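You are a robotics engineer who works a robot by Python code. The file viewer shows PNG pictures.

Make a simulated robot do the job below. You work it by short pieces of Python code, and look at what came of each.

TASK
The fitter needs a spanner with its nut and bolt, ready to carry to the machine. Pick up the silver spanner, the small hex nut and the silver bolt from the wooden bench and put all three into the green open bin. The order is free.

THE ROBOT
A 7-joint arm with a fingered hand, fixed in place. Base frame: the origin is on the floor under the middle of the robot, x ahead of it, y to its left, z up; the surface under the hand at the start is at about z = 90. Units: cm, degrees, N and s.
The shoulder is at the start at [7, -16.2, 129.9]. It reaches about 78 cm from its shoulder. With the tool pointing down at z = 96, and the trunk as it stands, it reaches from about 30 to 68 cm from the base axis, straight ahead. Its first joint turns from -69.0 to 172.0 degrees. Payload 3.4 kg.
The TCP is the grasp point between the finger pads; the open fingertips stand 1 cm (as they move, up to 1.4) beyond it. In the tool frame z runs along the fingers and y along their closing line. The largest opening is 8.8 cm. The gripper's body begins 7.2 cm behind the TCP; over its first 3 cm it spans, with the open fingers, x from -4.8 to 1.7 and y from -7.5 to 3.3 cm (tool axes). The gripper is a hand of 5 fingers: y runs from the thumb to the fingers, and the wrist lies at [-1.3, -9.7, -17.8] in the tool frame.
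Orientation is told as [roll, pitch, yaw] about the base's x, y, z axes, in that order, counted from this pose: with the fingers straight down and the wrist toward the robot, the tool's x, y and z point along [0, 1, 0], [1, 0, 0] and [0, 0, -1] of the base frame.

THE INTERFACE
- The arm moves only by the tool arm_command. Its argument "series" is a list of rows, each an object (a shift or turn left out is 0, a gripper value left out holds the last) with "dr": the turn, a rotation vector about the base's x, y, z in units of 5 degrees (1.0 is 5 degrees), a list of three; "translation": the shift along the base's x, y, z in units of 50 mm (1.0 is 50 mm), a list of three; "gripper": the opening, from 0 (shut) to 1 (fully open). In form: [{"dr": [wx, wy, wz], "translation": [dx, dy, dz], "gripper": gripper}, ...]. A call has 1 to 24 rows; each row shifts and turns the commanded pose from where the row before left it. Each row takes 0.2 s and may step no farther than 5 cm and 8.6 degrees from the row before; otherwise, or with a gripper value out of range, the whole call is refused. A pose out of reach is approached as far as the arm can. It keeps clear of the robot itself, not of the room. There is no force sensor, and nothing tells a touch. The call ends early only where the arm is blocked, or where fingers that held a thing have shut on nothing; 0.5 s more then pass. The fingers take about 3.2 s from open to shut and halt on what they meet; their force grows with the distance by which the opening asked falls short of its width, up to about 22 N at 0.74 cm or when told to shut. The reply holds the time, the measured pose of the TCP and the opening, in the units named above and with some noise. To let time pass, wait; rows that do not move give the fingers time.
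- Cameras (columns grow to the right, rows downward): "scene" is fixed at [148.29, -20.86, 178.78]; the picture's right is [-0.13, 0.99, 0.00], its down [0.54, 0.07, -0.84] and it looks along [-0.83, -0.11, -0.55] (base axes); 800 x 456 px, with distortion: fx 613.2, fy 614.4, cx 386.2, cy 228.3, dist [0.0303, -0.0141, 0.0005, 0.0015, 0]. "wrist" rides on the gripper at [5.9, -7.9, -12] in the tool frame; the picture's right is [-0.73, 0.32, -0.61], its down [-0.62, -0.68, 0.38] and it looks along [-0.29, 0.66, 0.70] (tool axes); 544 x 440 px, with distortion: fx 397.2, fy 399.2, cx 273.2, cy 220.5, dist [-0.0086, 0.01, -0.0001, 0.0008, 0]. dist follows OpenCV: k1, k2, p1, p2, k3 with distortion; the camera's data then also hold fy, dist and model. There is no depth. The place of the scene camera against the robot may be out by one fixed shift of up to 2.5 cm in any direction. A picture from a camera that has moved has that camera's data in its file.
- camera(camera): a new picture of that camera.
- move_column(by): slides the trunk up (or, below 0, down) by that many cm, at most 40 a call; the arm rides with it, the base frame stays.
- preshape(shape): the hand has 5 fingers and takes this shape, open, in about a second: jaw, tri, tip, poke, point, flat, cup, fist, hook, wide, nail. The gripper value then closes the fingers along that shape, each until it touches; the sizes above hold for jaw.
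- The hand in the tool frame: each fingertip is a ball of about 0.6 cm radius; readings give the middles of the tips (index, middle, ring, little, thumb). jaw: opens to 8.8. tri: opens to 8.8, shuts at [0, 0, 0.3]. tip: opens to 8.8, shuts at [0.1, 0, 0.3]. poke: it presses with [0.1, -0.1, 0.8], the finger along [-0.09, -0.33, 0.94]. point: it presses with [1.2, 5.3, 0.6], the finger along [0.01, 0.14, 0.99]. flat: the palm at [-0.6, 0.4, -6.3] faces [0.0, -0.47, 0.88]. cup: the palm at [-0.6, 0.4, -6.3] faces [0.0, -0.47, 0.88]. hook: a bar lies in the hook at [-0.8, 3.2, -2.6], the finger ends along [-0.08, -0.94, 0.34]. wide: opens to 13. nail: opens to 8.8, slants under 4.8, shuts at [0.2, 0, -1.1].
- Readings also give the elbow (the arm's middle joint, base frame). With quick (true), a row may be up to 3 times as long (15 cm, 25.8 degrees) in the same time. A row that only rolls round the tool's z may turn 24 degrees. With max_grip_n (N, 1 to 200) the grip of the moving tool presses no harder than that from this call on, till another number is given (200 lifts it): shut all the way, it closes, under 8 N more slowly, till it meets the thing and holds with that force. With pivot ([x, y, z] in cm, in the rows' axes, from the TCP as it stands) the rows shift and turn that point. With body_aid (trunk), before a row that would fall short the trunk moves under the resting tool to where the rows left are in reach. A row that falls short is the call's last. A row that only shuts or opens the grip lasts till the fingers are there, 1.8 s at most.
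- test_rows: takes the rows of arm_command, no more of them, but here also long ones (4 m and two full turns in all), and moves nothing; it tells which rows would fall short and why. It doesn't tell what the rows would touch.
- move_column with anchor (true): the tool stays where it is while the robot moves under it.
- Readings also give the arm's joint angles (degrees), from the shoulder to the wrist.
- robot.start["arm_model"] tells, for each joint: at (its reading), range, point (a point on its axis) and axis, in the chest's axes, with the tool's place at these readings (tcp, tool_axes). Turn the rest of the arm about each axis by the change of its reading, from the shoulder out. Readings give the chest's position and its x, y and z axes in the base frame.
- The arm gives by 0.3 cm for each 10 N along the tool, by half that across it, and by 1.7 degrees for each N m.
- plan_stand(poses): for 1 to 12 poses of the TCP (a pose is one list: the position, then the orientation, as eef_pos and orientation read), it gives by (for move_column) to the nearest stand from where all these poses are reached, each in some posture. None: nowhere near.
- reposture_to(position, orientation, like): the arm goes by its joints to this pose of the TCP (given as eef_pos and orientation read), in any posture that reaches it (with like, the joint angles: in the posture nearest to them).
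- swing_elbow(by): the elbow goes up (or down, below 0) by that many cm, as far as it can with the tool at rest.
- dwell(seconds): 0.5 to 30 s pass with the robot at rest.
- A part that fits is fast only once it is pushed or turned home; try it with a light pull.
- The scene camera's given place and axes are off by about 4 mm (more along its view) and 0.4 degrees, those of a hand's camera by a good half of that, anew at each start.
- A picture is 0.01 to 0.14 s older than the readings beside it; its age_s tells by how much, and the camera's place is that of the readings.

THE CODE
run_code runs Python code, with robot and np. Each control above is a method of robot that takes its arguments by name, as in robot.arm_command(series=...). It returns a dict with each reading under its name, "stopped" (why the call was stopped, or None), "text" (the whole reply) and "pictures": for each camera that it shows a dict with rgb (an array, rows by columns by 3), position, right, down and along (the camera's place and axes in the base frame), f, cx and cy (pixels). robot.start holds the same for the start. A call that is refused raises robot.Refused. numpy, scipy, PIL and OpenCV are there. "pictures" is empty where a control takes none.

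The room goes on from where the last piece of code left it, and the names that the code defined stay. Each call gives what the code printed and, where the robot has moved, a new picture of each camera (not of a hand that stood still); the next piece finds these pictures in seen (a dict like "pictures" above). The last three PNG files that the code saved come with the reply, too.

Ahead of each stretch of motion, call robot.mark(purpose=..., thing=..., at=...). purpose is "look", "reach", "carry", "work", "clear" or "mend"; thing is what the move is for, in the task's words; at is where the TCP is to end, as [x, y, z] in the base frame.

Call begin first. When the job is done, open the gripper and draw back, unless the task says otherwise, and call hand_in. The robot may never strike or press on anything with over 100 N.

Request:
begin()

```text
The code runs in /workdir/runs/start0.
time: 0.0
eef_pos: [41.94, -18.09, 128.29]
orientation: [0.1, 0.0, 0.0]
grip_width: 8.79
shape: jaw
fingertips: [[0.48, 4.87, 0.18], [-0.9, 4.94, 0.36], [-2.31, 5.03, 0.04], [-3.64, 4.8, -1.56], [-0.03, -5.02, 0.04]]
joint angles: [-11.4, 134.7, 30.7, 128.8, 98.0, -52.6, 65.8]
elbow: [13.72, -37.16, 151.56]
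trunk travel left (down, up): [-78.6, 15.4]
chest position: [0.02, -0.21, 129.94]
chest axes: [[1.0, 0.0002, -0.0002], [-0.0002, 1.0, 0.0018], [0.0002, -0.0018, 1.0]]
at 0 s; pictures: scene, wrist
```

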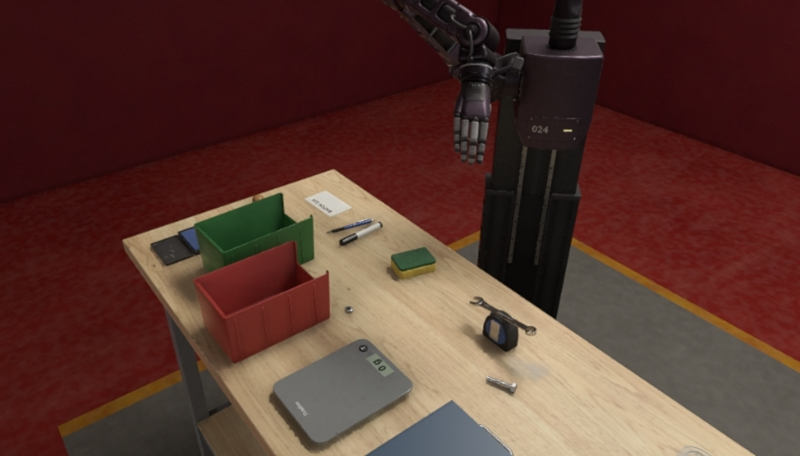

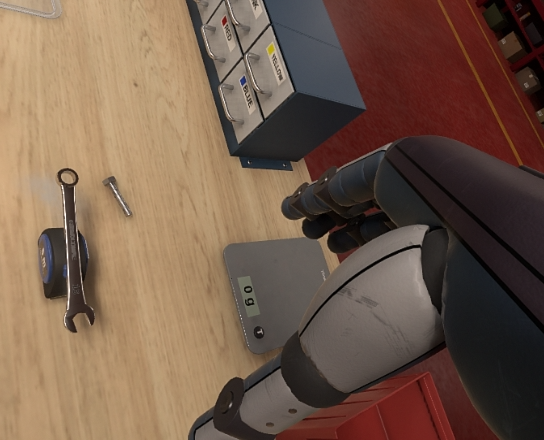

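```python
import numpy as np, cv2
from PIL import Image
s=robot.start
for k,v in s.items():
    if k!='pictures': print(k,':',v)
for c,p in s['pictures'].items():
    print(c,{k:(v if k!='rgb' else v.shape) for k,v in p.items()})
def crop(p,box,sc,name):
    im=Image.fromarray(p['rgb']).crop(box); im=im.resize((im.width*sc,im.height*sc),Image.BICUBIC); im.save(name)
P0=s['pictures']
crop(P0['scene'],(440,270,580,410),7,'a.png')
crop(P0['wrist'],(10,150,170,350),5,'b.png')
crop(P0['scene'],(170,170,400,380),4,'c.png')
```

```text
stopped : None
text : time: 0.0
eef_pos: [41.94, -18.09, 128.29]
orientation: [0.1, 0.0, 0.0]
grip_width: 8.79
shape: jaw
fingertips: [[0.48, 4.87, 0.18], [-0.9, 4.94, 0.36], [-2.31, 5.03, 0.04], [-3.64, 4.8, -1.56], [-0.03, -5.02, 0.04]]
joint angles: [-11.4, 134.7, 30.7, 128.8, 98.0, -52.6, 65.8]
elbow: [13.72, -37.16, 151.56]
trunk travel left (down, up): [-78.6, 15.4]
chest position: [0.02, -0.21, 129.94]
chest axes: [[1.0, 0.0002, -0.0002], [-0.0002, 1.0, 0.0018], [0.0002, -0.0018, 1.0]]
time : 0.0
eef_pos : [41.94, -18.09, 128.29]
orientation : [0.1, 0.0, 0.0]
grip_width : 8.79
shape : jaw
fingertips : [[0.48, 4.87, 0.18], [-0.9, 4.94, 0.36], [-2.31, 5.03, 0.04], [-3.64, 4.8, -1.56], [-0.03, -5.02, 0.04]]
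joint angles : [-11.4, 134.7, 30.7, 128.8, 98.0, -52.6, 65.8]
elbow : [13.72, -37.16, 151.56]
trunk travel left (down, up) : [-78.6, 15.4]
chest position : [0.02, -0.21, 129.94]
chest axes : [[1.0, 0.0002, -0.0002], [-0.0002, 1.0, 0.0018], [0.0002, -0.0018, 1.0]]
arm_model : {'at': [-11.42, 134.72, 30.68, 128.8, 98.03, -52.62, 65.79], 'range': [[-66.0, 170.0], [-23.0, 147.0], [-147.0, 147.0], [2.0, 144.0], [-164.0, 164.0], [-81.0, 81.0], [-172.0, 172.0]], 'point': [[6.98, -9.28, 0.02], [6.98, -15.93, 0.03], [8.27, -22.51, 6.43], [13.89, -36.82, 21.9], [21.06, -31.7, 21.35], [32.16, -18.84, 16.22], [35.48, -18.85, 11.83]], 'axis': [[0.0, -1.0, 0.0018], [-0.9802, 0.0004, 0.1979], [0.1392, -0.7093, 0.691], [-0.3793, 0.6064, 0.6989], [0.6257, 0.7245, -0.289], [0.7279, -0.4092, 0.5502], [0.6027, -0.0008, -0.798]], 'slides': [False, False, False, False, False, False, False], 'tcp': [41.87, -17.6, -1.55], 'tool_axes': [[-0.0003, 1.0, -0.0013], [1.0, 0.0003, 0.0011], [0.0011, -0.0013, -1.0]]}
scene {'position': array([148.29, -20.86, 178.78]), 'right': array([-0.1307,  0.9914,  0.    ]), 'down': array([ 0.5438,  0.0717, -0.8362]), 'along': array([-0.829 , -0.1093, -0.5485]), 'f': 613.2, 'cx': 386.2, 'cy': 228.3, 'fy': 614.4, 'dist': array([ 0.0303, -0.0141,  0.0005,  0.0015,  0.    ]), 'model': 'radial', 'age_s': 0.084, 'rgb': (456, 800, 3)}
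wrist {'position': array([ 34.03, -12.14, 140.37]), 'right': array([ 0.3225, -0.726 ,  0.6073]), 'down': array([-0.6798, -0.6241, -0.3852]), 'along': array([ 0.6586, -0.2886, -0.6949]), 'f': 397.2, 'cx': 273.2, 'cy': 220.5, 'fy': 399.2, 'dist': array([-0.0086,  0.01  , -0.0001,  0.0008,  0.    ]), 'model': 'radial', 'age_s': 0.046, 'rgb': (440, 544, 3)}
at 0 s; pictures: a.png, b.png, c.png
```

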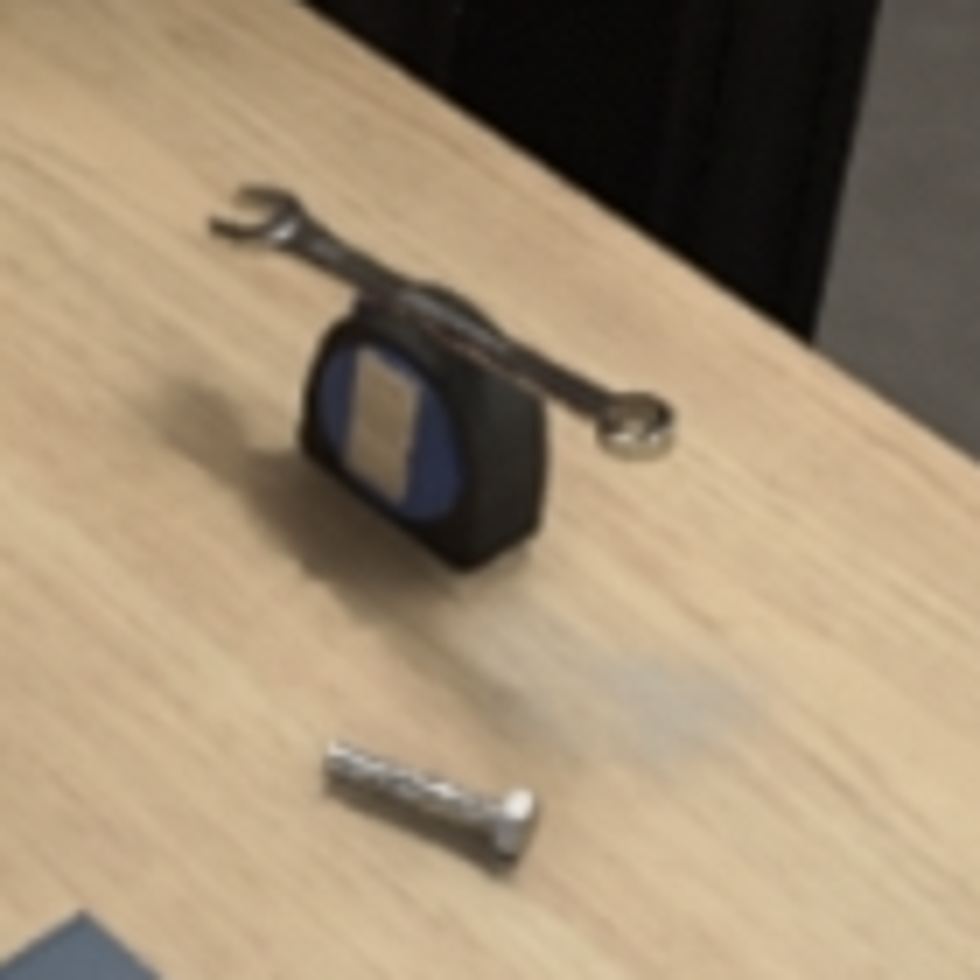

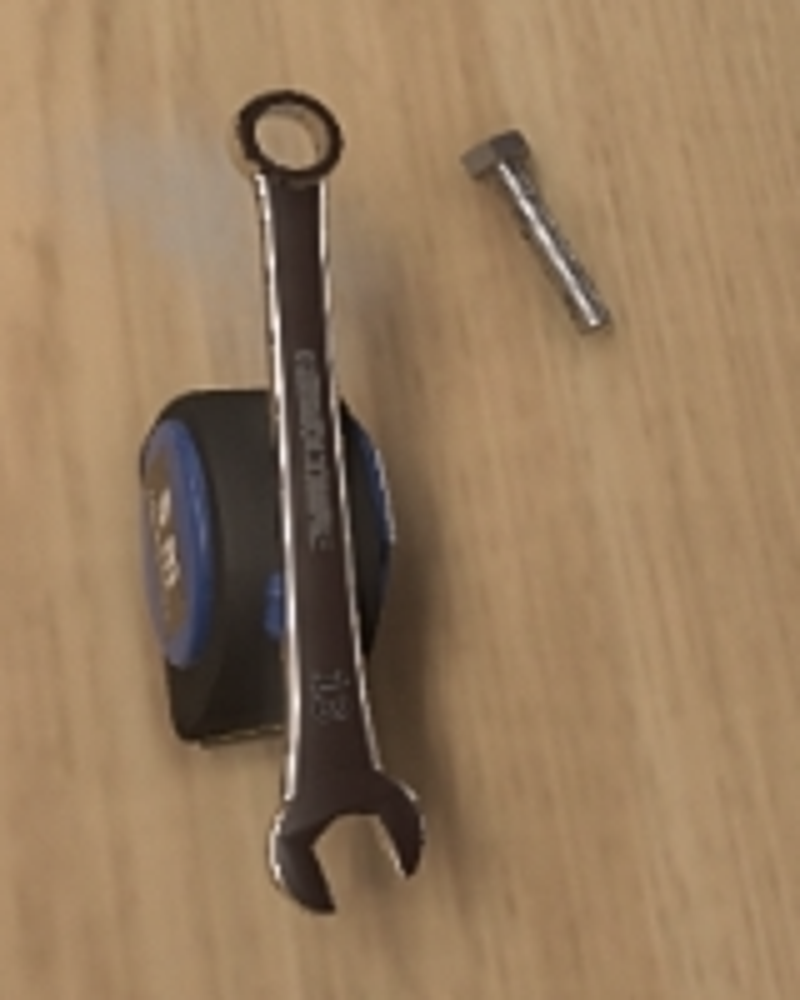

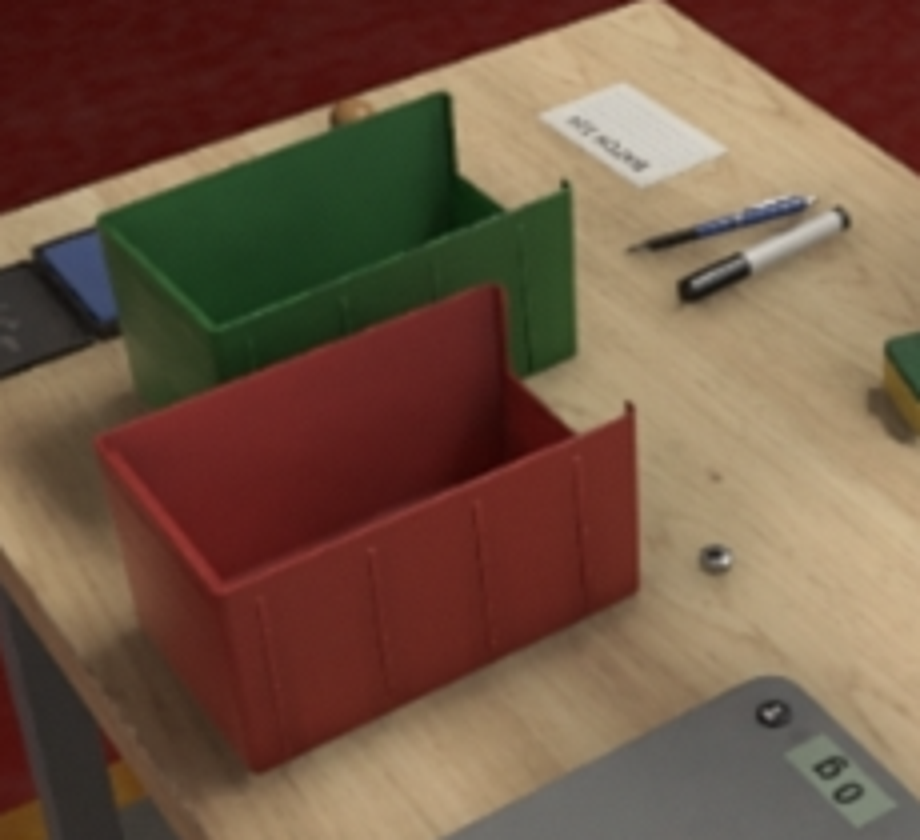

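```python
def ray(p,u,v):
    K=np.array([[p['f'],0,p['cx']],[0,p['fy'],p['cy']],[0,0,1.]])
    n=cv2.undistortPoints(np.array([[[u,v]]],float),K,np.array(p['dist'],float))[0,0]
    d=n[0]*np.array(p['right'])+n[1]*np.array(p['down'])+np.array(p['along'])
    return np.array(p['position'],float),d/np.linalg.norm(d)
def onz(p,u,v,z):
    o,d=ray(p,u,v); return o+d*(z-o[2])/d[2]
def proj(p,X):
    X=np.atleast_2d(X).astype(float)-p['position']
    c=np.stack([X@p['right'],X@p['down'],X@p['along']],1)
    K=np.array([[p['f'],0,p['cx']],[0,p['fy'],p['cy']],[0,0,1.]])
    return cv2.projectPoints(c,np.zeros(3),np.zeros(3),K,np.array(p['dist'],float))[0][:,0]
def tri(*rs):
    A=np.zeros((3,3));b=np.zeros(3)
    for o,d in rs:
        M=np.eye(3)-np.outer(d,d);A+=M;b+=M@o
    X=np.linalg.solve(A,b)
    return X,[np.round((np.eye(3)-np.outer(d,d))@(o-X),2) for o,d in rs]
np.set_printoptions(precision=2,suppress=True)
S,W=P0['scene'],P0['wrist']
def cs(x,y,box=(440,270),sc=7): return (box[0]+(x+.5)/sc-.5,box[1]+(y+.5)/sc-.5)
pairs={'ring':(cs(637,420),cs(290,132,(10,150),5)),
'jawmid':(cs(268,215),cs(345,820,(10,150),5)),
'jawtipA':(cs(212,222),cs(410,873,(10,150),5)),
'jawtipB':(cs(240,191),cs(331,910,(10,150),5)),
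'bolthead':(cs(517,822),cs(495,155,(10,150),5)),
'bolttip':(cs(329,760),cs(596,323,(10,150),5)),
'scaleT':(cs(772,713,(170,170),4),(258.5,332.5)),
}
for k,(a,b) in pairs.items():
    print(k,*tri(ray(S,*a),ray(W,*b)),onz(S,*a,90.5),onz(W,*b,90.5))
print('nut',onz(S,*cs(715,558,(170,170),4),90.4))
for n,pt in {'redBL':(258,771),'redBR':(637,592),'greenBR':(576,355)}.items():
    print(n,onz(S,*cs(*pt,(170,170),4),90))
for z in (100,101,102,103):
    print(z,[onz(S,*cs(*pt,(170,170),4),z) for pt in [(222,592),(630,402),(98,440),(497,285)]])
    print(z,'g',[onz(S,*cs(*pt,(170,170),4),z) for pt in [(215,332),(566,181),(98,218),(445,92)]])
Image.fromarray(S['rgb']).resize((1600,912),Image.BICUBIC).save('a.png')
Image.fromarray(W['rgb']).resize((1088,880),Image.BICUBIC).save('b.png')
```

```text
ring [58.44 -5.23 98.77] [array([0.  , 0.11, 0.02]), array([-0.  , -0.11, -0.02])] [49.14 -3.48 90.5 ] [63.27 -3.99 90.5 ]
jawmid [ 47.96 -15.08  96.19] [array([ 0.02,  0.23, -0.01]), array([-0.02, -0.23,  0.01])] [ 41.08 -14.44  90.5 ] [ 49.73 -15.72  90.5 ]
jawtipA [ 47.93 -16.76  95.74] [array([ 0.03,  0.29, -0.02]), array([-0.03, -0.29,  0.02])] [ 41.66 -16.2   90.5 ] [ 49.53 -17.63  90.5 ]
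jawtipB [ 46.47 -15.94  95.82] [array([ 0.03,  0.27, -0.02]), array([-0.03, -0.27,  0.02])] [ 40.   -15.34  90.5 ] [ 47.93 -16.69  90.5 ]
bolthead [66.14 -7.93 91.17] [array([0.01, 0.13, 0.01]), array([-0.01, -0.13, -0.01])] [65.5 -7.7 90.5] [66.56 -8.   90.5 ]
bolttip [ 64.16 -12.81  90.71] [array([0.01, 0.12, 0.  ]), array([-0.01, -0.12, -0.  ])] [ 63.96 -12.67  90.5 ] [ 64.27 -12.92  90.5 ]
scaleT [ 60.64 -37.37  92.16] [array([ 0.05,  0.23, -0.09]), array([-0.05, -0.23,  0.09])] [ 59.11 -37.43  90.5 ] [ 61.56 -38.53  90.5 ]
nut [ 47.69 -42.47  90.4 ]
redBL [ 65.85 -62.07  90.  ]
redBR [ 50.52 -46.24  90.  ]
greenBR [ 29.76 -54.47  90.  ]
100 [array([ 64.09, -63.08, 100.  ]), array([ 46.87, -46.88, 100.  ]), array([ 53.62, -73.54, 100.  ]), array([ 37.11, -56.67, 100.  ])]
100 g [array([ 43.59, -70.91, 100.  ]), array([ 25.73, -55.37, 100.  ]), array([ 33.36, -81.8 , 100.  ]), array([ 16.22, -65.57, 100.  ])]
101 [array([ 65.16, -62.54, 101.  ]), array([ 48.16, -46.55, 101.  ]), array([ 54.82, -72.87, 101.  ]), array([ 38.52, -56.22, 101.  ])]
101 g [array([ 44.92, -70.28, 101.  ]), array([ 27.29, -54.93, 101.  ]), array([ 34.82, -81.03, 101.  ]), array([ 17.9, -65. , 101. ])]
102 [array([ 66.23, -62.01, 102.  ]), array([ 49.44, -46.22, 102.  ]), array([ 56.03, -72.2 , 102.  ]), array([ 39.93, -55.76, 102.  ])]
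102 g [array([ 46.25, -69.64, 102.  ]), array([ 28.84, -54.49, 102.  ]), array([ 36.28, -80.26, 102.  ]), array([ 19.58, -64.43, 102.  ])]
103 [array([ 67.3 , -61.47, 103.  ]), array([ 50.73, -45.89, 103.  ]), array([ 57.23, -71.53, 103.  ]), array([ 41.35, -55.31, 103.  ])]
103 g [array([ 47.58, -69.01, 103.  ]), array([ 30.4 , -54.05, 103.  ]), array([ 37.74, -79.48, 103.  ]), array([ 21.25, -63.87, 103.  ])]
at 0 s; pictures: a.png, b.png
```

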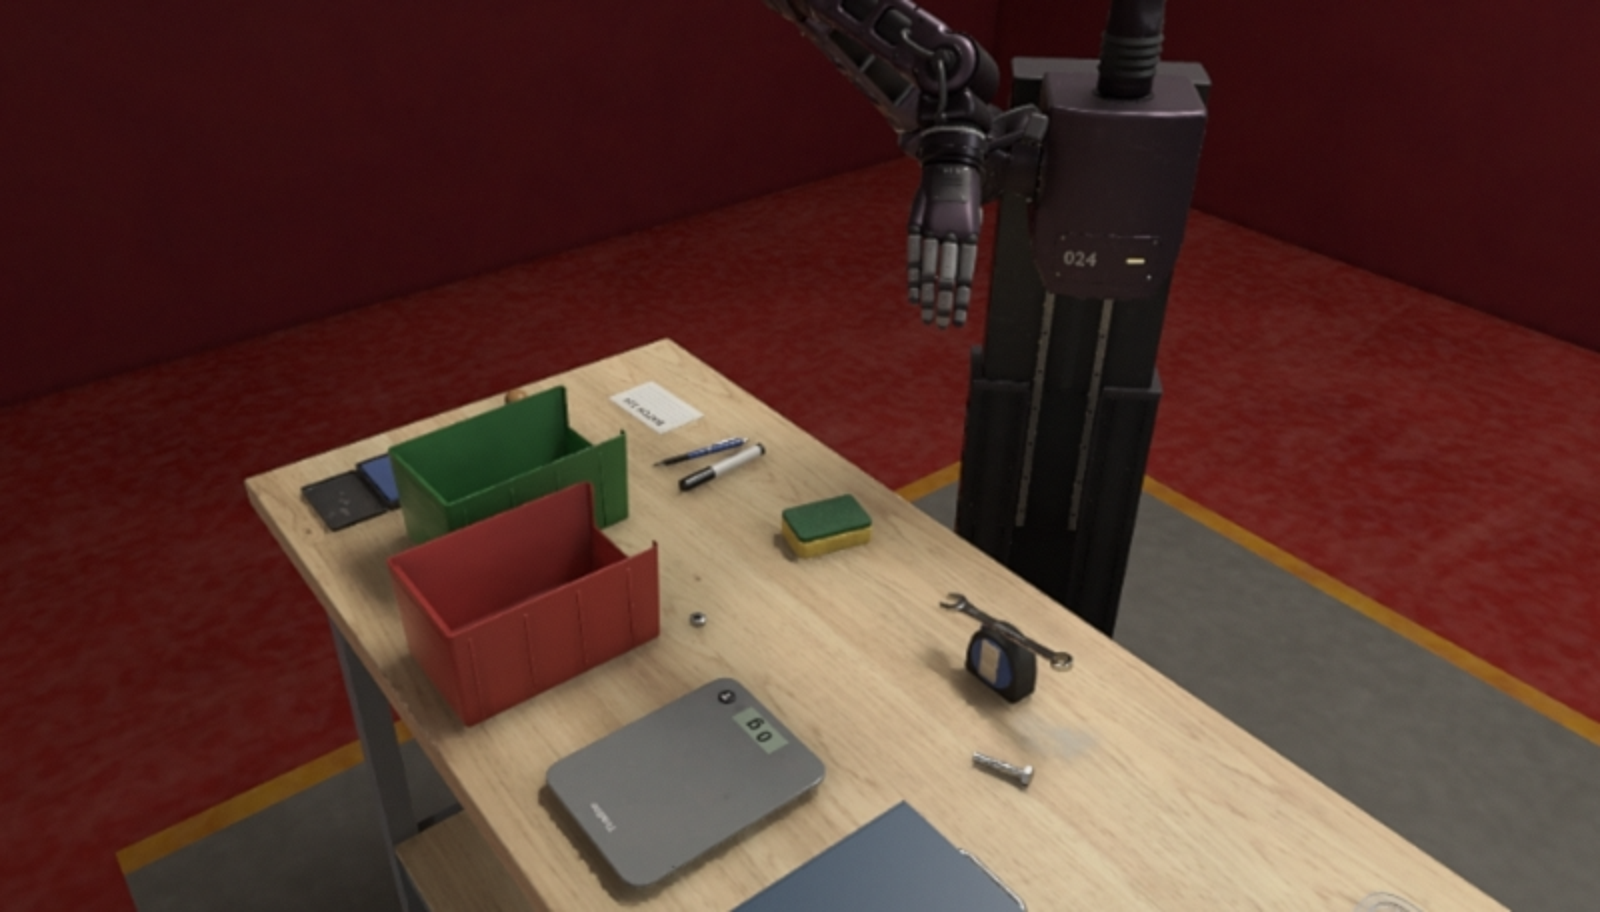

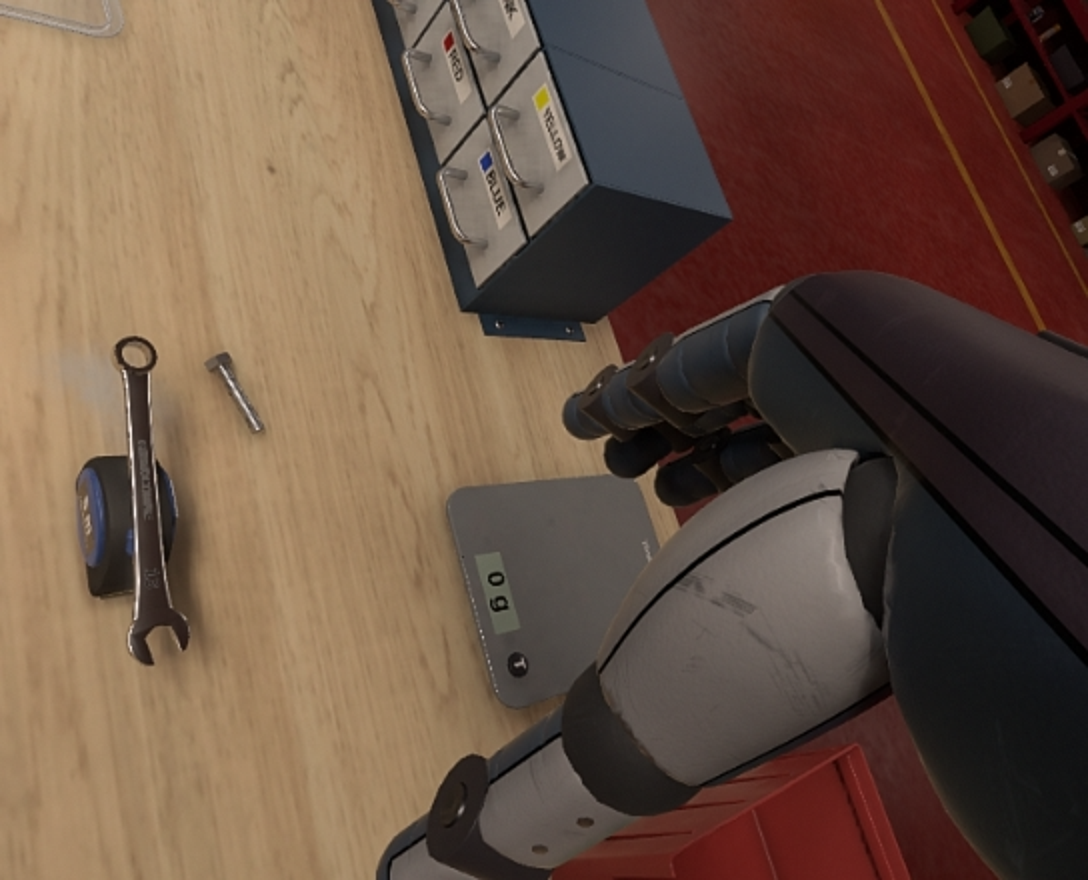

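```python
from scipy.spatial.transform import Rotation as Rot
R0=np.array([[0,1,0],[1,0,0],[0,0,-1.]]).T
def Rof(o): return Rot.from_euler('xyz',o,degrees=True).as_matrix()@R0
def oof(R): return Rot.from_matrix(R@R0.T).as_euler('xyz',degrees=True)
def avg(cam,n=6):
    ps=[robot.camera(camera=cam) for i in range(n)]
    p=dict(ps[-1]['pictures'][cam])
    p['rgb']=np.mean([q['pictures'][cam]['rgb'] for q in ps],0).round().astype(np.uint8)
    for k in ('position','right','down','along'): p[k]=np.mean([q['pictures'][cam][k] for q in ps],0)
    p['r']=ps[-1]
    return p
S=avg('scene');W=avg('wrist')
print(S['r']['text'])
def show(p,box,sc,name,pts=None,gamma=1.0,grid=False):
    a=p['rgb'][box[1]:box[3],box[0]:box[2]]
    a=(255*(a/255.)**gamma).astype(np.uint8)
    a=cv2.resize(a,None,fx=sc,fy=sc,interpolation=cv2.INTER_CUBIC)
    if pts is not None:
        for u,v in proj(p,np.array(pts)):
            cv2.circle(a,(int(round((u-box[0]+.5)*sc-.5)),int(round((v-box[1]+.5)*sc-.5))),3,(0,255,255),-1)
    Image.fromarray(a).save(name)
tips=np.array(s['eef_pos'])+np.array(s['fingertips'])@Rof(s['orientation']).T
show(S,(430,70,520,180),8,'a.png',tips,0.7)
show(W,(260,150,400,290),6,'b.png',tips,0.7)
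show(S,(460,285,545,360),12,'c.png',None,0.6)
```

```text
taken
at 0 s; pictures: a.png, b.png, c.png
```

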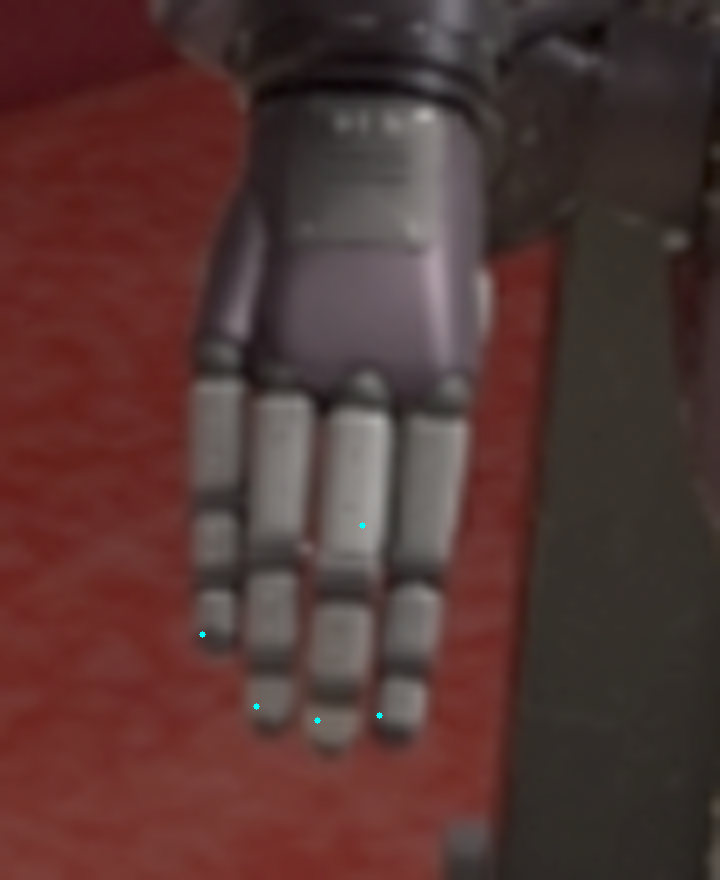

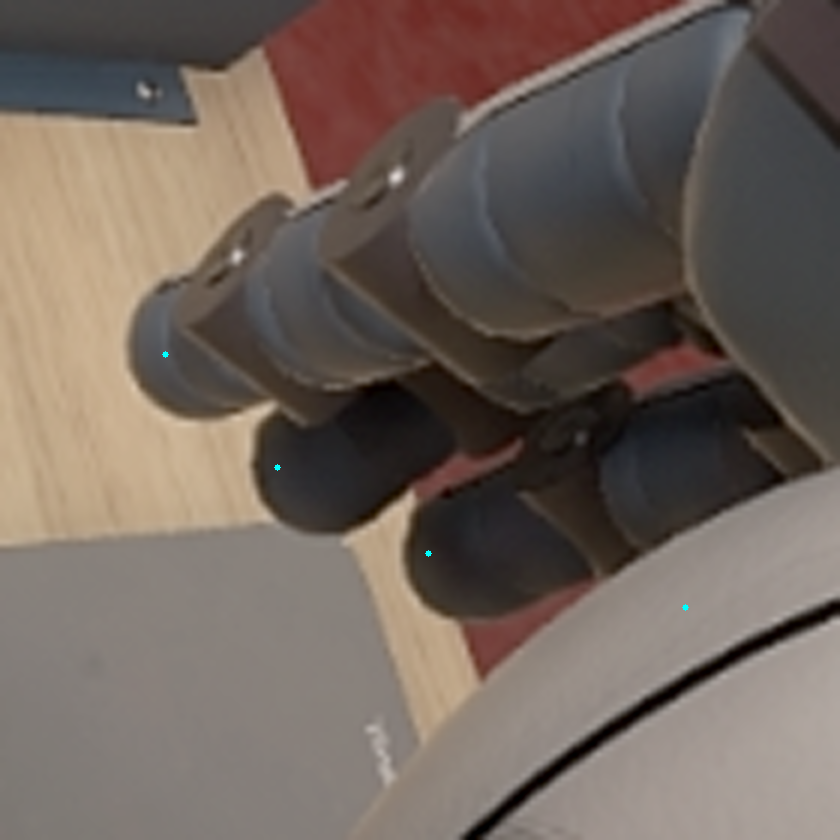

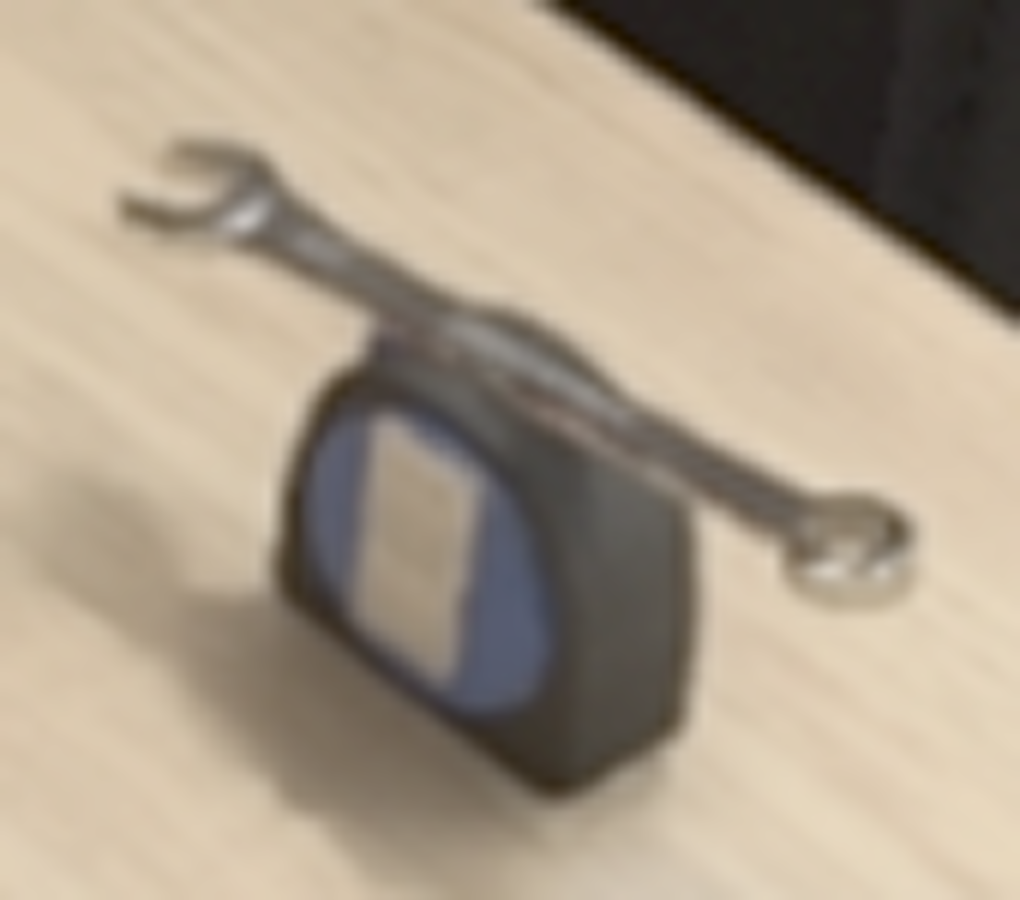

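```python
poses={'sp':[54,-9.5,97.6,0,0,-47],'bolt':[65.3,-10,90,0,0,-22],'nut':[47.7,-42.8,89.8,0,0,-45],
'bin-132':[33,-67.5,93,0,0,-132],'bin-115':[33,-67.5,93,0,0,-115],'bin48':[33,-67.5,93,0,0,48],'bin30':[33,-67.5,93,0,0,30],'bin-42':[33,-67.5,92,0,0,-42],
'bin-132h':[33,-67.5,110,0,0,-132],'bin48h':[33,-67.5,110,0,0,48]}
for k,p in poses.items():
    r=robot.plan_stand(poses=[p]); print(k,r['text'])
r=robot.plan_stand(poses=[poses[k] for k in ['sp','bolt','nut','bin-132','bin-42','bin-132h']]);print(r)
r=robot.plan_stand(poses=[poses[k] for k in ['sp','bolt','nut','bin48','bin-42','bin48h']]);print(r)
for n,(u,v,z) in {'cab base corner':(230.5,155.5,90),'cab far':(187,1,90)}.items(): print(n,onz(W,u,v,z))
print(tri(ray(S,452,401),ray(W,295.5,91.5)))
```

```text
sp by: 0.0
bolt by: -20.0
nut by: 0.0
bin-132 by: -20.0
bin-115 by: -20.0
bin48 by: None
bin30 by: None
bin-42 by: -20.0
bin-132h by: 0.0
bin48h by: None
{'stopped': None, 'text': 'by: -10.0', 'by': -10.0, 'pictures': {}}
{'stopped': None, 'text': 'by: None', 'by': None, 'pictures': {}}
cab base corner [ 87.08 -20.    90.  ]
cab far [112.9    5.33  90.  ]
(array([ 86.62, -19.49, 108.91]), [array([ 0.01,  0.12, -0.01]), array([-0.01, -0.12,  0.01])])
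at 0 s; pictures: scene, wrist
```

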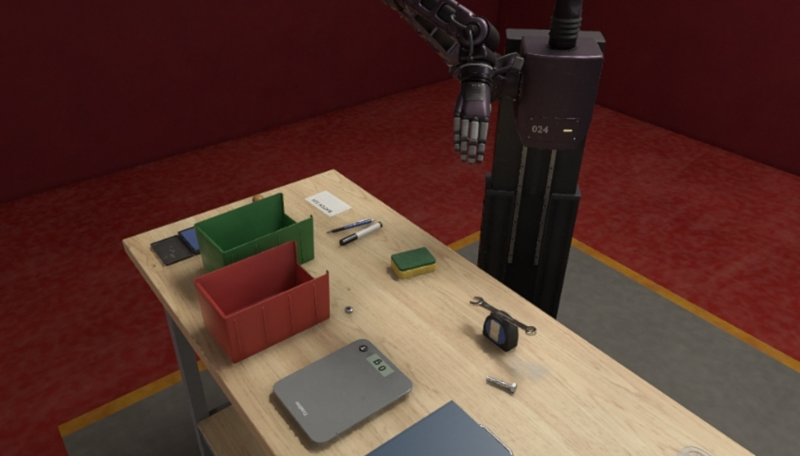

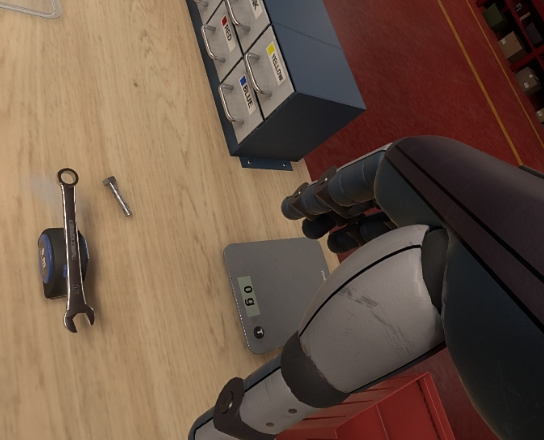

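```python
from scipy.optimize import least_squares
AM=s['arm_model'];q0=np.array(AM['at']);PT=np.array(AM['point']);AX=np.array(AM['axis']);AX/=np.linalg.norm(AX,axis=1)[:,None];RG=np.array(AM['range'])
def fk(q,ch):
    R=np.eye(3);t=np.zeros(3);pts=[]
    for i in range(7):
        pts.append(R@PT[i]+t+ch)
        Ri=Rot.from_rotvec(AX[i]*np.radians(q[i]-q0[i])).as_matrix()
        t=t+R@(PT[i]-Ri@PT[i]);R=R@Ri
    return R@np.array(AM['tcp'])+t+ch,R@np.array(AM['tool_axes']).T,np.array(pts)
def ik(p,R,ch,qs,w=0.01):
    mid=RG.mean(1);h=(RG[:,1]-RG[:,0])/2
    def f(q):
        a,B,_=fk(q,ch)
        return np.r_[a-p,20*Rot.from_matrix(B@R.T).as_rotvec(),0.3*((q-mid)/h)**4,w*(q-qs)/30]
    r=least_squares(f,np.clip(qs,RG[:,0]+.1,RG[:,1]-.1),bounds=(RG[:,0],RG[:,1]))
    return r.x,np.linalg.norm(r.fun[:6])
for dz in (-10,-15,-20):
    ch=np.array([0,-.2,129.94+dz]);print(dz)
    for k in ['sp','bolt','nut','bin-132','bin-115','bin-132h','bin-42']:
        p=poses[k];q,e=ik(np.array(p[:3]),Rof(p[3:]),ch,q0);print('  ',k,q.round(0),round(e,2),fk(q,ch)[2][3])
```

```text
-10
   sp [-66. 147.  53. 111.  67. -71. 128.] 5.74 [ 32.47 -31.03 129.48]
   bolt [-66. 147.  38.  98.  53. -36. 111.] 11.37 [ 32.43 -31.48 128.86]
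   nut [-57. 124.  11. 101.  46. -41. 116.] 0.01 [ 23.34 -41.42 127.4 ]
   bin-132 [  95.   73. -127.   48.   77.  -80.  113.] 0.01 [ 18.42 -44.96 119.39]
   bin-115 [  89.   82. -111.   62.   63.  -77.  104.] 0.01 [ 13.96 -46.34 118.88]
   bin-132h [-40. 131. -24.  50. 125. -73.  97.] 0.01 [ 21.49 -40.2  133.11]
   bin-42 [ 30.  98. -67.  69.  99. -24.  19.] 0.0 [  7.13 -47.08 122.05]
-15
   sp [-66. 147.  62. 109.  71. -80. 123.] 4.34 [ 32.44 -30.84 124.85]
   bolt [-66. 147.  44.  96.  60. -41. 103.] 8.9 [ 32.46 -31.29 124.09]
   nut [-46. 121.  11. 104.  54. -46. 105.] 0.0 [ 20.51 -42.43 124.32]
   bin-132 [-55. 122.  -8.  52. 114. -66. 109.] 0.02 [ 21.73 -42.55 121.82]
   bin-115 [-41. 117. -12.  65.  97. -59. 106.] 0.0 [ 17.91 -43.9  123.44]
   bin-132h [-39. 134. -29.  43. 132. -78.  90.] 0.02 [ 21.93 -39.16 129.42]
   bin-42 [ 40. 102. -67.  72.  96. -32.  19.] 0.0 [  5.37 -46.89 118.65]
-20
   sp [-63. 147.  65. 107.  76. -81. 118.] 4.11 [ 31.83 -30.78 121.38]
   bolt [-66. 147.  51.  94.  65. -48.  96.] 7.0 [ 32.48 -31.09 119.38]
   nut [-35. 119.   9. 106.  62. -51.  95.] 0.0 [ 18.26 -42.79 121.13]
   bin-132 [-47. 126. -16.  53. 118. -68. 105.] 0.01 [ 21.44 -41.72 119.89]
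   bin-115 [-33. 122. -19.  66. 102. -60. 101.] 0.0 [ 17.57 -42.87 121.6 ]
   bin-132h [-44. 140. -47.  33. 155. -81.  77.] 0.15 [ 23.97 -37.61 124.55]
   bin-42 [ 43. 105. -61.  73.  95. -41.  17.] 0.0 [  4.28 -46.63 114.98]
at 0 s; pictures: none, as the robot has not moved
```

```python
rng=np.random.default_rng(0)
def allik(p,R,ch,n=25):
    out=[]
    for i in range(n):
        qs=rng.uniform(RG[:,0],RG[:,1]);q,e=ik(p,R,ch,qs,w=0.0)
        if e<0.3 and not any(np.abs(q-o).max()<10 for o in out): out.append(q)
    return out
for dz in (0,-15):
    ch=np.array([0,-.2,129.94+dz]);print(dz)
    for k in ['sp','bolt']:
        p=poses[k]
        for q in allik(np.array(p[:3]),Rof(p[3:]),ch): print('  ',k,q.round(0),fk(q,ch)[2][3])
def longrow(p0,o0,p1,o1):
    return {'translation':list((np.array(p1)-p0)/5),'dr':list(Rot.from_matrix(Rof(o1)@Rof(o0).T).as_rotvec(degrees=True)/5)}
print(robot.test_rows(series=[longrow(s['eef_pos'],s['orientation'],[54,-9.5,108],[0,0,-47]),{'translation':[0,0,-2.1]}])['text'])
```

```text
0
   sp [  99.   12. -135.   91. -113.   70.  -43.] [ 37.53 -20.73 132.85]
   sp [  98.   13. -134.   91.   66.  -71.  136.] [ 37.5  -21.12 132.44]
   bolt [ 66.  13. -91.  48.  37. -56.  78.] [ 35.05 -20.33 117.43]
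   bolt [  83.  -23.  144.   48. -161.  -12.   38.] [ 35.62  -5.62 124.33]
   bolt [  73.   12. -111.   48. -130.   50.  -94.] [ 36.19 -19.78 120.17]
-15
   sp [ 123.   13. -137.   99.  -94.   70.  -54.] [ 33.7  -20.99 129.98]
   sp [ 123.   13. -137.   99.   86.  -70.  126.] [ 33.73 -21.06 129.9 ]
   bolt [  93.   20. -113.   70.   62.  -63.   86.] [ 36.98 -24.   115.71]
   bolt [  95.   19. -116.   70. -116.   61.  -94.] [ 37.03 -23.72 116.39]
   bolt [ 50. -19.  13.  70. -35. -81.  15.] [31.36 -6.52 98.36]
   bolt [  50.  -19.   13.   70.  145.   81. -165.] [31.36 -6.52 98.36]
would fall short: row 1, 2 (row 1: joint 2, 6 at its end (1 is at the shoulder); short by 8.5 cm and 16.0 degrees; another posture of the arm reaches the last pose; with body_aid the robot looks for a place from which the rows are in reach)
fingertips at the last pose, as now bent (base frame): [[57.7, -12.6, 97.3], [56.7, -13.6, 97.2], [55.7, -14.6, 97.5], [54.6, -15.3, 99.1], [50.5, -5.7, 97.4]]
at 0 s; pictures: scene, wrist
```

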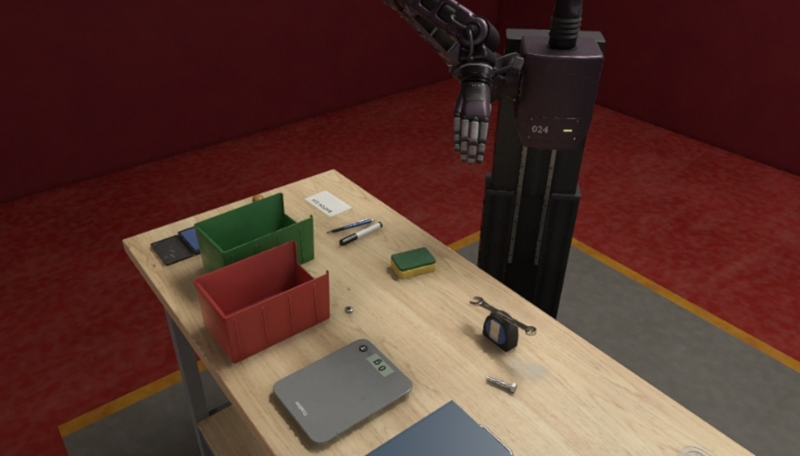

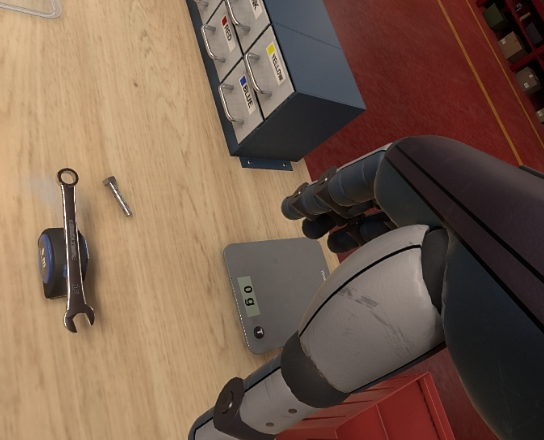

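```python
def Rt(yaw,ax=0,ay=0):
    # yaw, then lean about tool x (ax) and tool y (ay)
    return Rof([0,0,yaw])@Rot.from_euler('YX',[ay,ax],degrees=True).as_matrix()
def marg(q): return np.minimum(q-RG[:,0],RG[:,1]-q).min()
print(Rt(-47,0,8),Rt(-47,10,0))
qn=np.array([110,13,-135,95,75,-70,130.])
for dz in (-10,-15,-20):
    ch=np.array([0,-.2,129.94+dz]);print(dz)
    for k,p,R in [('sp',[54,-9.5,97.6],Rt(-47,0,8)),('sph',[54,-9.5,106],Rt(-47,0,8)),('sphh',[54,-9.5,112],Rt(-47,0,8)),
      ('mid',[45,-38,110],Rt(-90,0,8)),('binh',[33,-67.5,108],Rt(-125,0,8)),('bin',[33,-67.5,93],Rt(-125,0,8)),('bin t',[33,-67.5,93],Rt(-125,15,8)),
      ('bolt',[65.3,-10,90],Rt(-22)),('bolth',[65.3,-10,104],Rt(-22)),('nut',[47.7,-42.8,90],Rt(-30)),('nuth',[47.7,-42.8,100],Rt(-30)),('bin42',[33,-67.5,92],Rt(-42)),('bin42h',[33,-67.5,106],Rt(-42))]:
        q,e=ik(np.array(p),R,ch,qn,w=0.003);print('  ',k,q.round(0),round(e,2),round(marg(q)),fk(q,ch)[2][3])
ch=np.array([0,-.2,129.94-15])
for p,R in [([54,-9.5,106],Rt(-47,0,8)),([47.7,-42.8,100],Rt(-30))]:
    q1,_=ik(np.array(p),R,ch,qn,w=0.003)
    print()
    for t in np.linspace(0,1,7):
        a,B,pts=fk(q0+(q1-q0)*t,ch);print(a,oof(B),pts[3])
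```

```text
[[ 0.72  0.68  0.1 ]
 [ 0.68 -0.73  0.09]
 [ 0.14  0.   -0.99]] [[ 0.73  0.67 -0.12]
 [ 0.68 -0.72  0.13]
 [ 0.   -0.17 -0.98]]
-10
   sp [ 114.   19. -133.  104.   69.  -70.  140.] 0.01 11 [ 35.13 -24.03 130.35]
   sph [ 127.   18. -134.  105.   82.  -69.  131.] 0.0 12 [ 32.05 -23.91 136.51]
   sphh [ 135.   18. -134.  102.   91.  -70.  123.] 0.0 11 [ 29.5  -23.63 139.95]
   mid [ 142.   59. -147.  106.   79.  -81.  127.] 5.17 0 [ 19.32 -41.91 132.03]
   binh [ 132.   73. -147.   47.   75.  -81.   97.] 4.45 0 [ 16.5  -45.17 125.32]
   bin [  88.   83. -110.   65.   61.  -77.  119.] 0.01 4 [ 13.16 -46.51 118.85]
   bin t [ 77.  86. -94.  59.  74. -71. 105.] 0.01 10 [ 11.55 -46.79 118.75]
   bolt [  85.   19. -108.   66.   54.  -61.   86.] 0.0 20 [ 36.91 -23.51 116.49]
   bolth [ 107.   19. -118.   72.   75.  -65.   81.] 0.0 16 [ 36.08 -23.87 127.46]
   nut [ 60.  79. -80. 101.  45. -54.  70.] 0.0 27 [ 14.76 -45.92 116.15]
   nuth [ 89.  83. -93. 106.  57. -65.  61.] 0.0 16 [ 13.56 -46.45 119.74]
   bin42 [ 39.  98. -73.  69.  96. -25.  20.] 0.0 49 [  6.78 -47.11 121.56]
   bin42h [ 40. 107. -53.  73.  96. -47.  16.] 0.0 34 [  3.97 -46.37 126.23]
-15
   sp [ 122.   19. -134.  105.   77.  -69.  135.] 0.01 12 [ 33.41 -23.98 129.2 ]
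   sph [ 134.   18. -134.  103.   90.  -70.  124.] 0.0 11 [ 29.93 -23.69 134.43]
   sphh [ 141.   17. -134.   98.   99.  -71.  115.] 0.0 10 [ 27.4  -23.12 137.26]
   mid [ 148.   58. -147.  103.   83.  -81.  121.] 6.63 0 [ 18.37 -41.44 128.84]
   binh [ 127.   64. -147.   27.   85.  -81.   83.] 5.69 0 [ 20.31 -43.23 122.08]
   bin [ 129.   83. -147.   67.   64.  -81.  116.] 0.34 0 [ 12.7  -46.58 116.54]
   bin t [ 88.  89. -95.  62.  70. -80. 103.] 0.01 1 [ 10.61 -46.94 114.69]
   bolt [  93.   20. -113.   70.   62.  -63.   86.] 0.0 18 [ 36.98 -24.   115.71]
   bolth [ 113.   18. -120.   70.   82.  -66.   77.] 0.0 15 [ 35.21 -23.31 125.66]
   nut [ 73.  82. -86. 104.  51. -59.  65.] 0.0 22 [ 14.02 -46.29 113.15]
   nuth [ 106.   83. -103.  106.   63.  -71.   57.] 0.01 10 [ 13.52 -46.43 116.3 ]
   bin42 [ 49. 101. -73.  72.  93. -35.  19.] 0.0 46 [  4.98 -46.96 117.85]
   bin42h [ 30. 110. -41.  70. 102. -51.  12.] 0.0 30 [  4.33 -45.71 123.93]
-20
   sp [ 129.   18. -134.  104.   85.  -69.  129.] 0.0 12 [ 31.38 -23.86 127.5 ]
   sph [ 140.   17. -134.   99.   97.  -71.  117.] 0.0 10 [ 27.81 -23.24 131.84]
   sphh [ 146.   15. -135.   92.  106.  -73.  107.] 0.01 8 [ 25.47 -22.25 134.12]
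   mid [ 154.   56. -147.   99.   87.  -81.  115.] 7.86 0 [ 17.41 -40.76 125.69]
   binh [ 118.   55. -147.    2.   94.  -81.   67.] 5.91 0 [ 25.01 -40.43 116.83]
   bin [ 131.   78. -147.   58.   69.  -81.  107.] 2.64 0 [ 14.43 -46.06 113.32]
   bin t [ 139.   82. -147.   54.   78.  -81.   97.] 1.52 0 [ 12.6  -46.51 112.81]
   bolt [ 101.   20. -116.   72.   69.  -64.   84.] 0.0 17 [ 36.61 -24.07 114.6 ]
   bolth [ 119.   16. -122.   66.   90.  -67.   71.] 0.0 14 [ 34.23 -22.36 123.43]
   nut [ 89.  83. -93. 106.  57. -65.  61.] 0.0 16 [ 13.56 -46.45 109.74]
   nuth [ 124.   81. -113.  104.   68.  -76.   54.] 0.01 5 [ 13.82 -46.21 113.29]
   bin42 [ 49. 104. -65.  73.  93. -43.  18.] 0.0 38 [  4.04 -46.72 114.22]
   bin42h [ 21. 114. -31.  65. 109. -56.   8.] 0.0 25 [  5.15 -44.87 121.51]

[ 41.87 -17.8  113.39] [-0.07 -0.06  0.02] [ 13.89 -37.02 136.84]
[ 41.86 -28.98 113.43] [ 23.39   3.05 -27.52] [  6.8  -43.97 128.65]
[ 43.41 -29.6  107.89] [ 42.65  19.8  -34.93] [  7.87 -46.98 118.16]
[ 46.93 -20.45 103.61] [ 51.51  34.76 -27.26] [ 16.13 -45.63 112.04]
[ 48.41  -8.95 101.99] [ 43.22  40.02 -23.16] [ 26.18 -40.48 114.07]
[ 49.36  -4.03 101.1 ] [ 21.07  29.55 -33.09] [ 31.89 -32.73 123.11]
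[ 54.   -9.5 106. ] [  8.01   0.01 -46.99] [ 29.93 -23.69 134.43]

[ 41.87 -17.8  113.39] [-0.07 -0.06  0.02] [ 13.89 -37.02 136.84]
[ 42.13 -29.97 115.9 ] [  3.03  -6.61 -17.08] [  7.12 -40.82 133.75]
[ 40.46 -39.09 114.2 ] [  8.87  -7.19 -29.88] [  3.07 -43.84 128.35]
[ 39.89 -43.81 109.37] [ 13.13  -3.76 -36.36] [  2.39 -45.91 122.36]
[ 41.49 -44.57 104.08] [ 13.63   0.1  -36.79] [  4.77 -46.96 117.59]
[ 44.52 -43.36 100.57] [  9.4    1.7  -33.63] [  9.03 -47.08 115.39]
[ 47.7 -42.8 100. ] [  0.01  -0.01 -29.99] [ 13.52 -46.43 116.3 ]
at 0 s; pictures: none, as the robot has not moved
```

```python
for dz in (2,4,6,8,10):
    print(dz,[robot.plan_stand(poses=[[p[0],p[1],p[2]+dz]+p[3:]])['by'] for p in ([65.3,-10,89.3,0,0,-22],[33,-67.5,91,0,0,-42],[33,-67.5,92,0,0,-125])])
show(S,(185,185,365,375),6,'a.png',None,0.7)
show(W,(20,155,120,345),6,'b.png',None,0.6)
for pt in [(555,795),(685,735),(280,590)]: print(onz(S,*cs(*pt,(460,285),12),90.3))
for pt in [(334,169.5),(557,318),(123,241)]: print(onz(S,*pt,90.3))
```

```text
2 [-20.0, -20.0, -20.0]
4 [-20.0, -10.0, -10.0]
6 [-10.0, -10.0, -10.0]
8 [-10.0, -10.0, -10.0]
10 [-10.0, -10.0, -10.0]
[55.89 -8.78 90.3 ]
[54.16 -6.56 90.3 ]
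[ 51.51 -13.33  90.3 ]
[-16.01 -58.74  90.3 ]
[44.48  2.39 90.3 ]
[  29.11 -104.08   90.3 ]
at 0 s; pictures: scene, wrist, a.png, b.png
```

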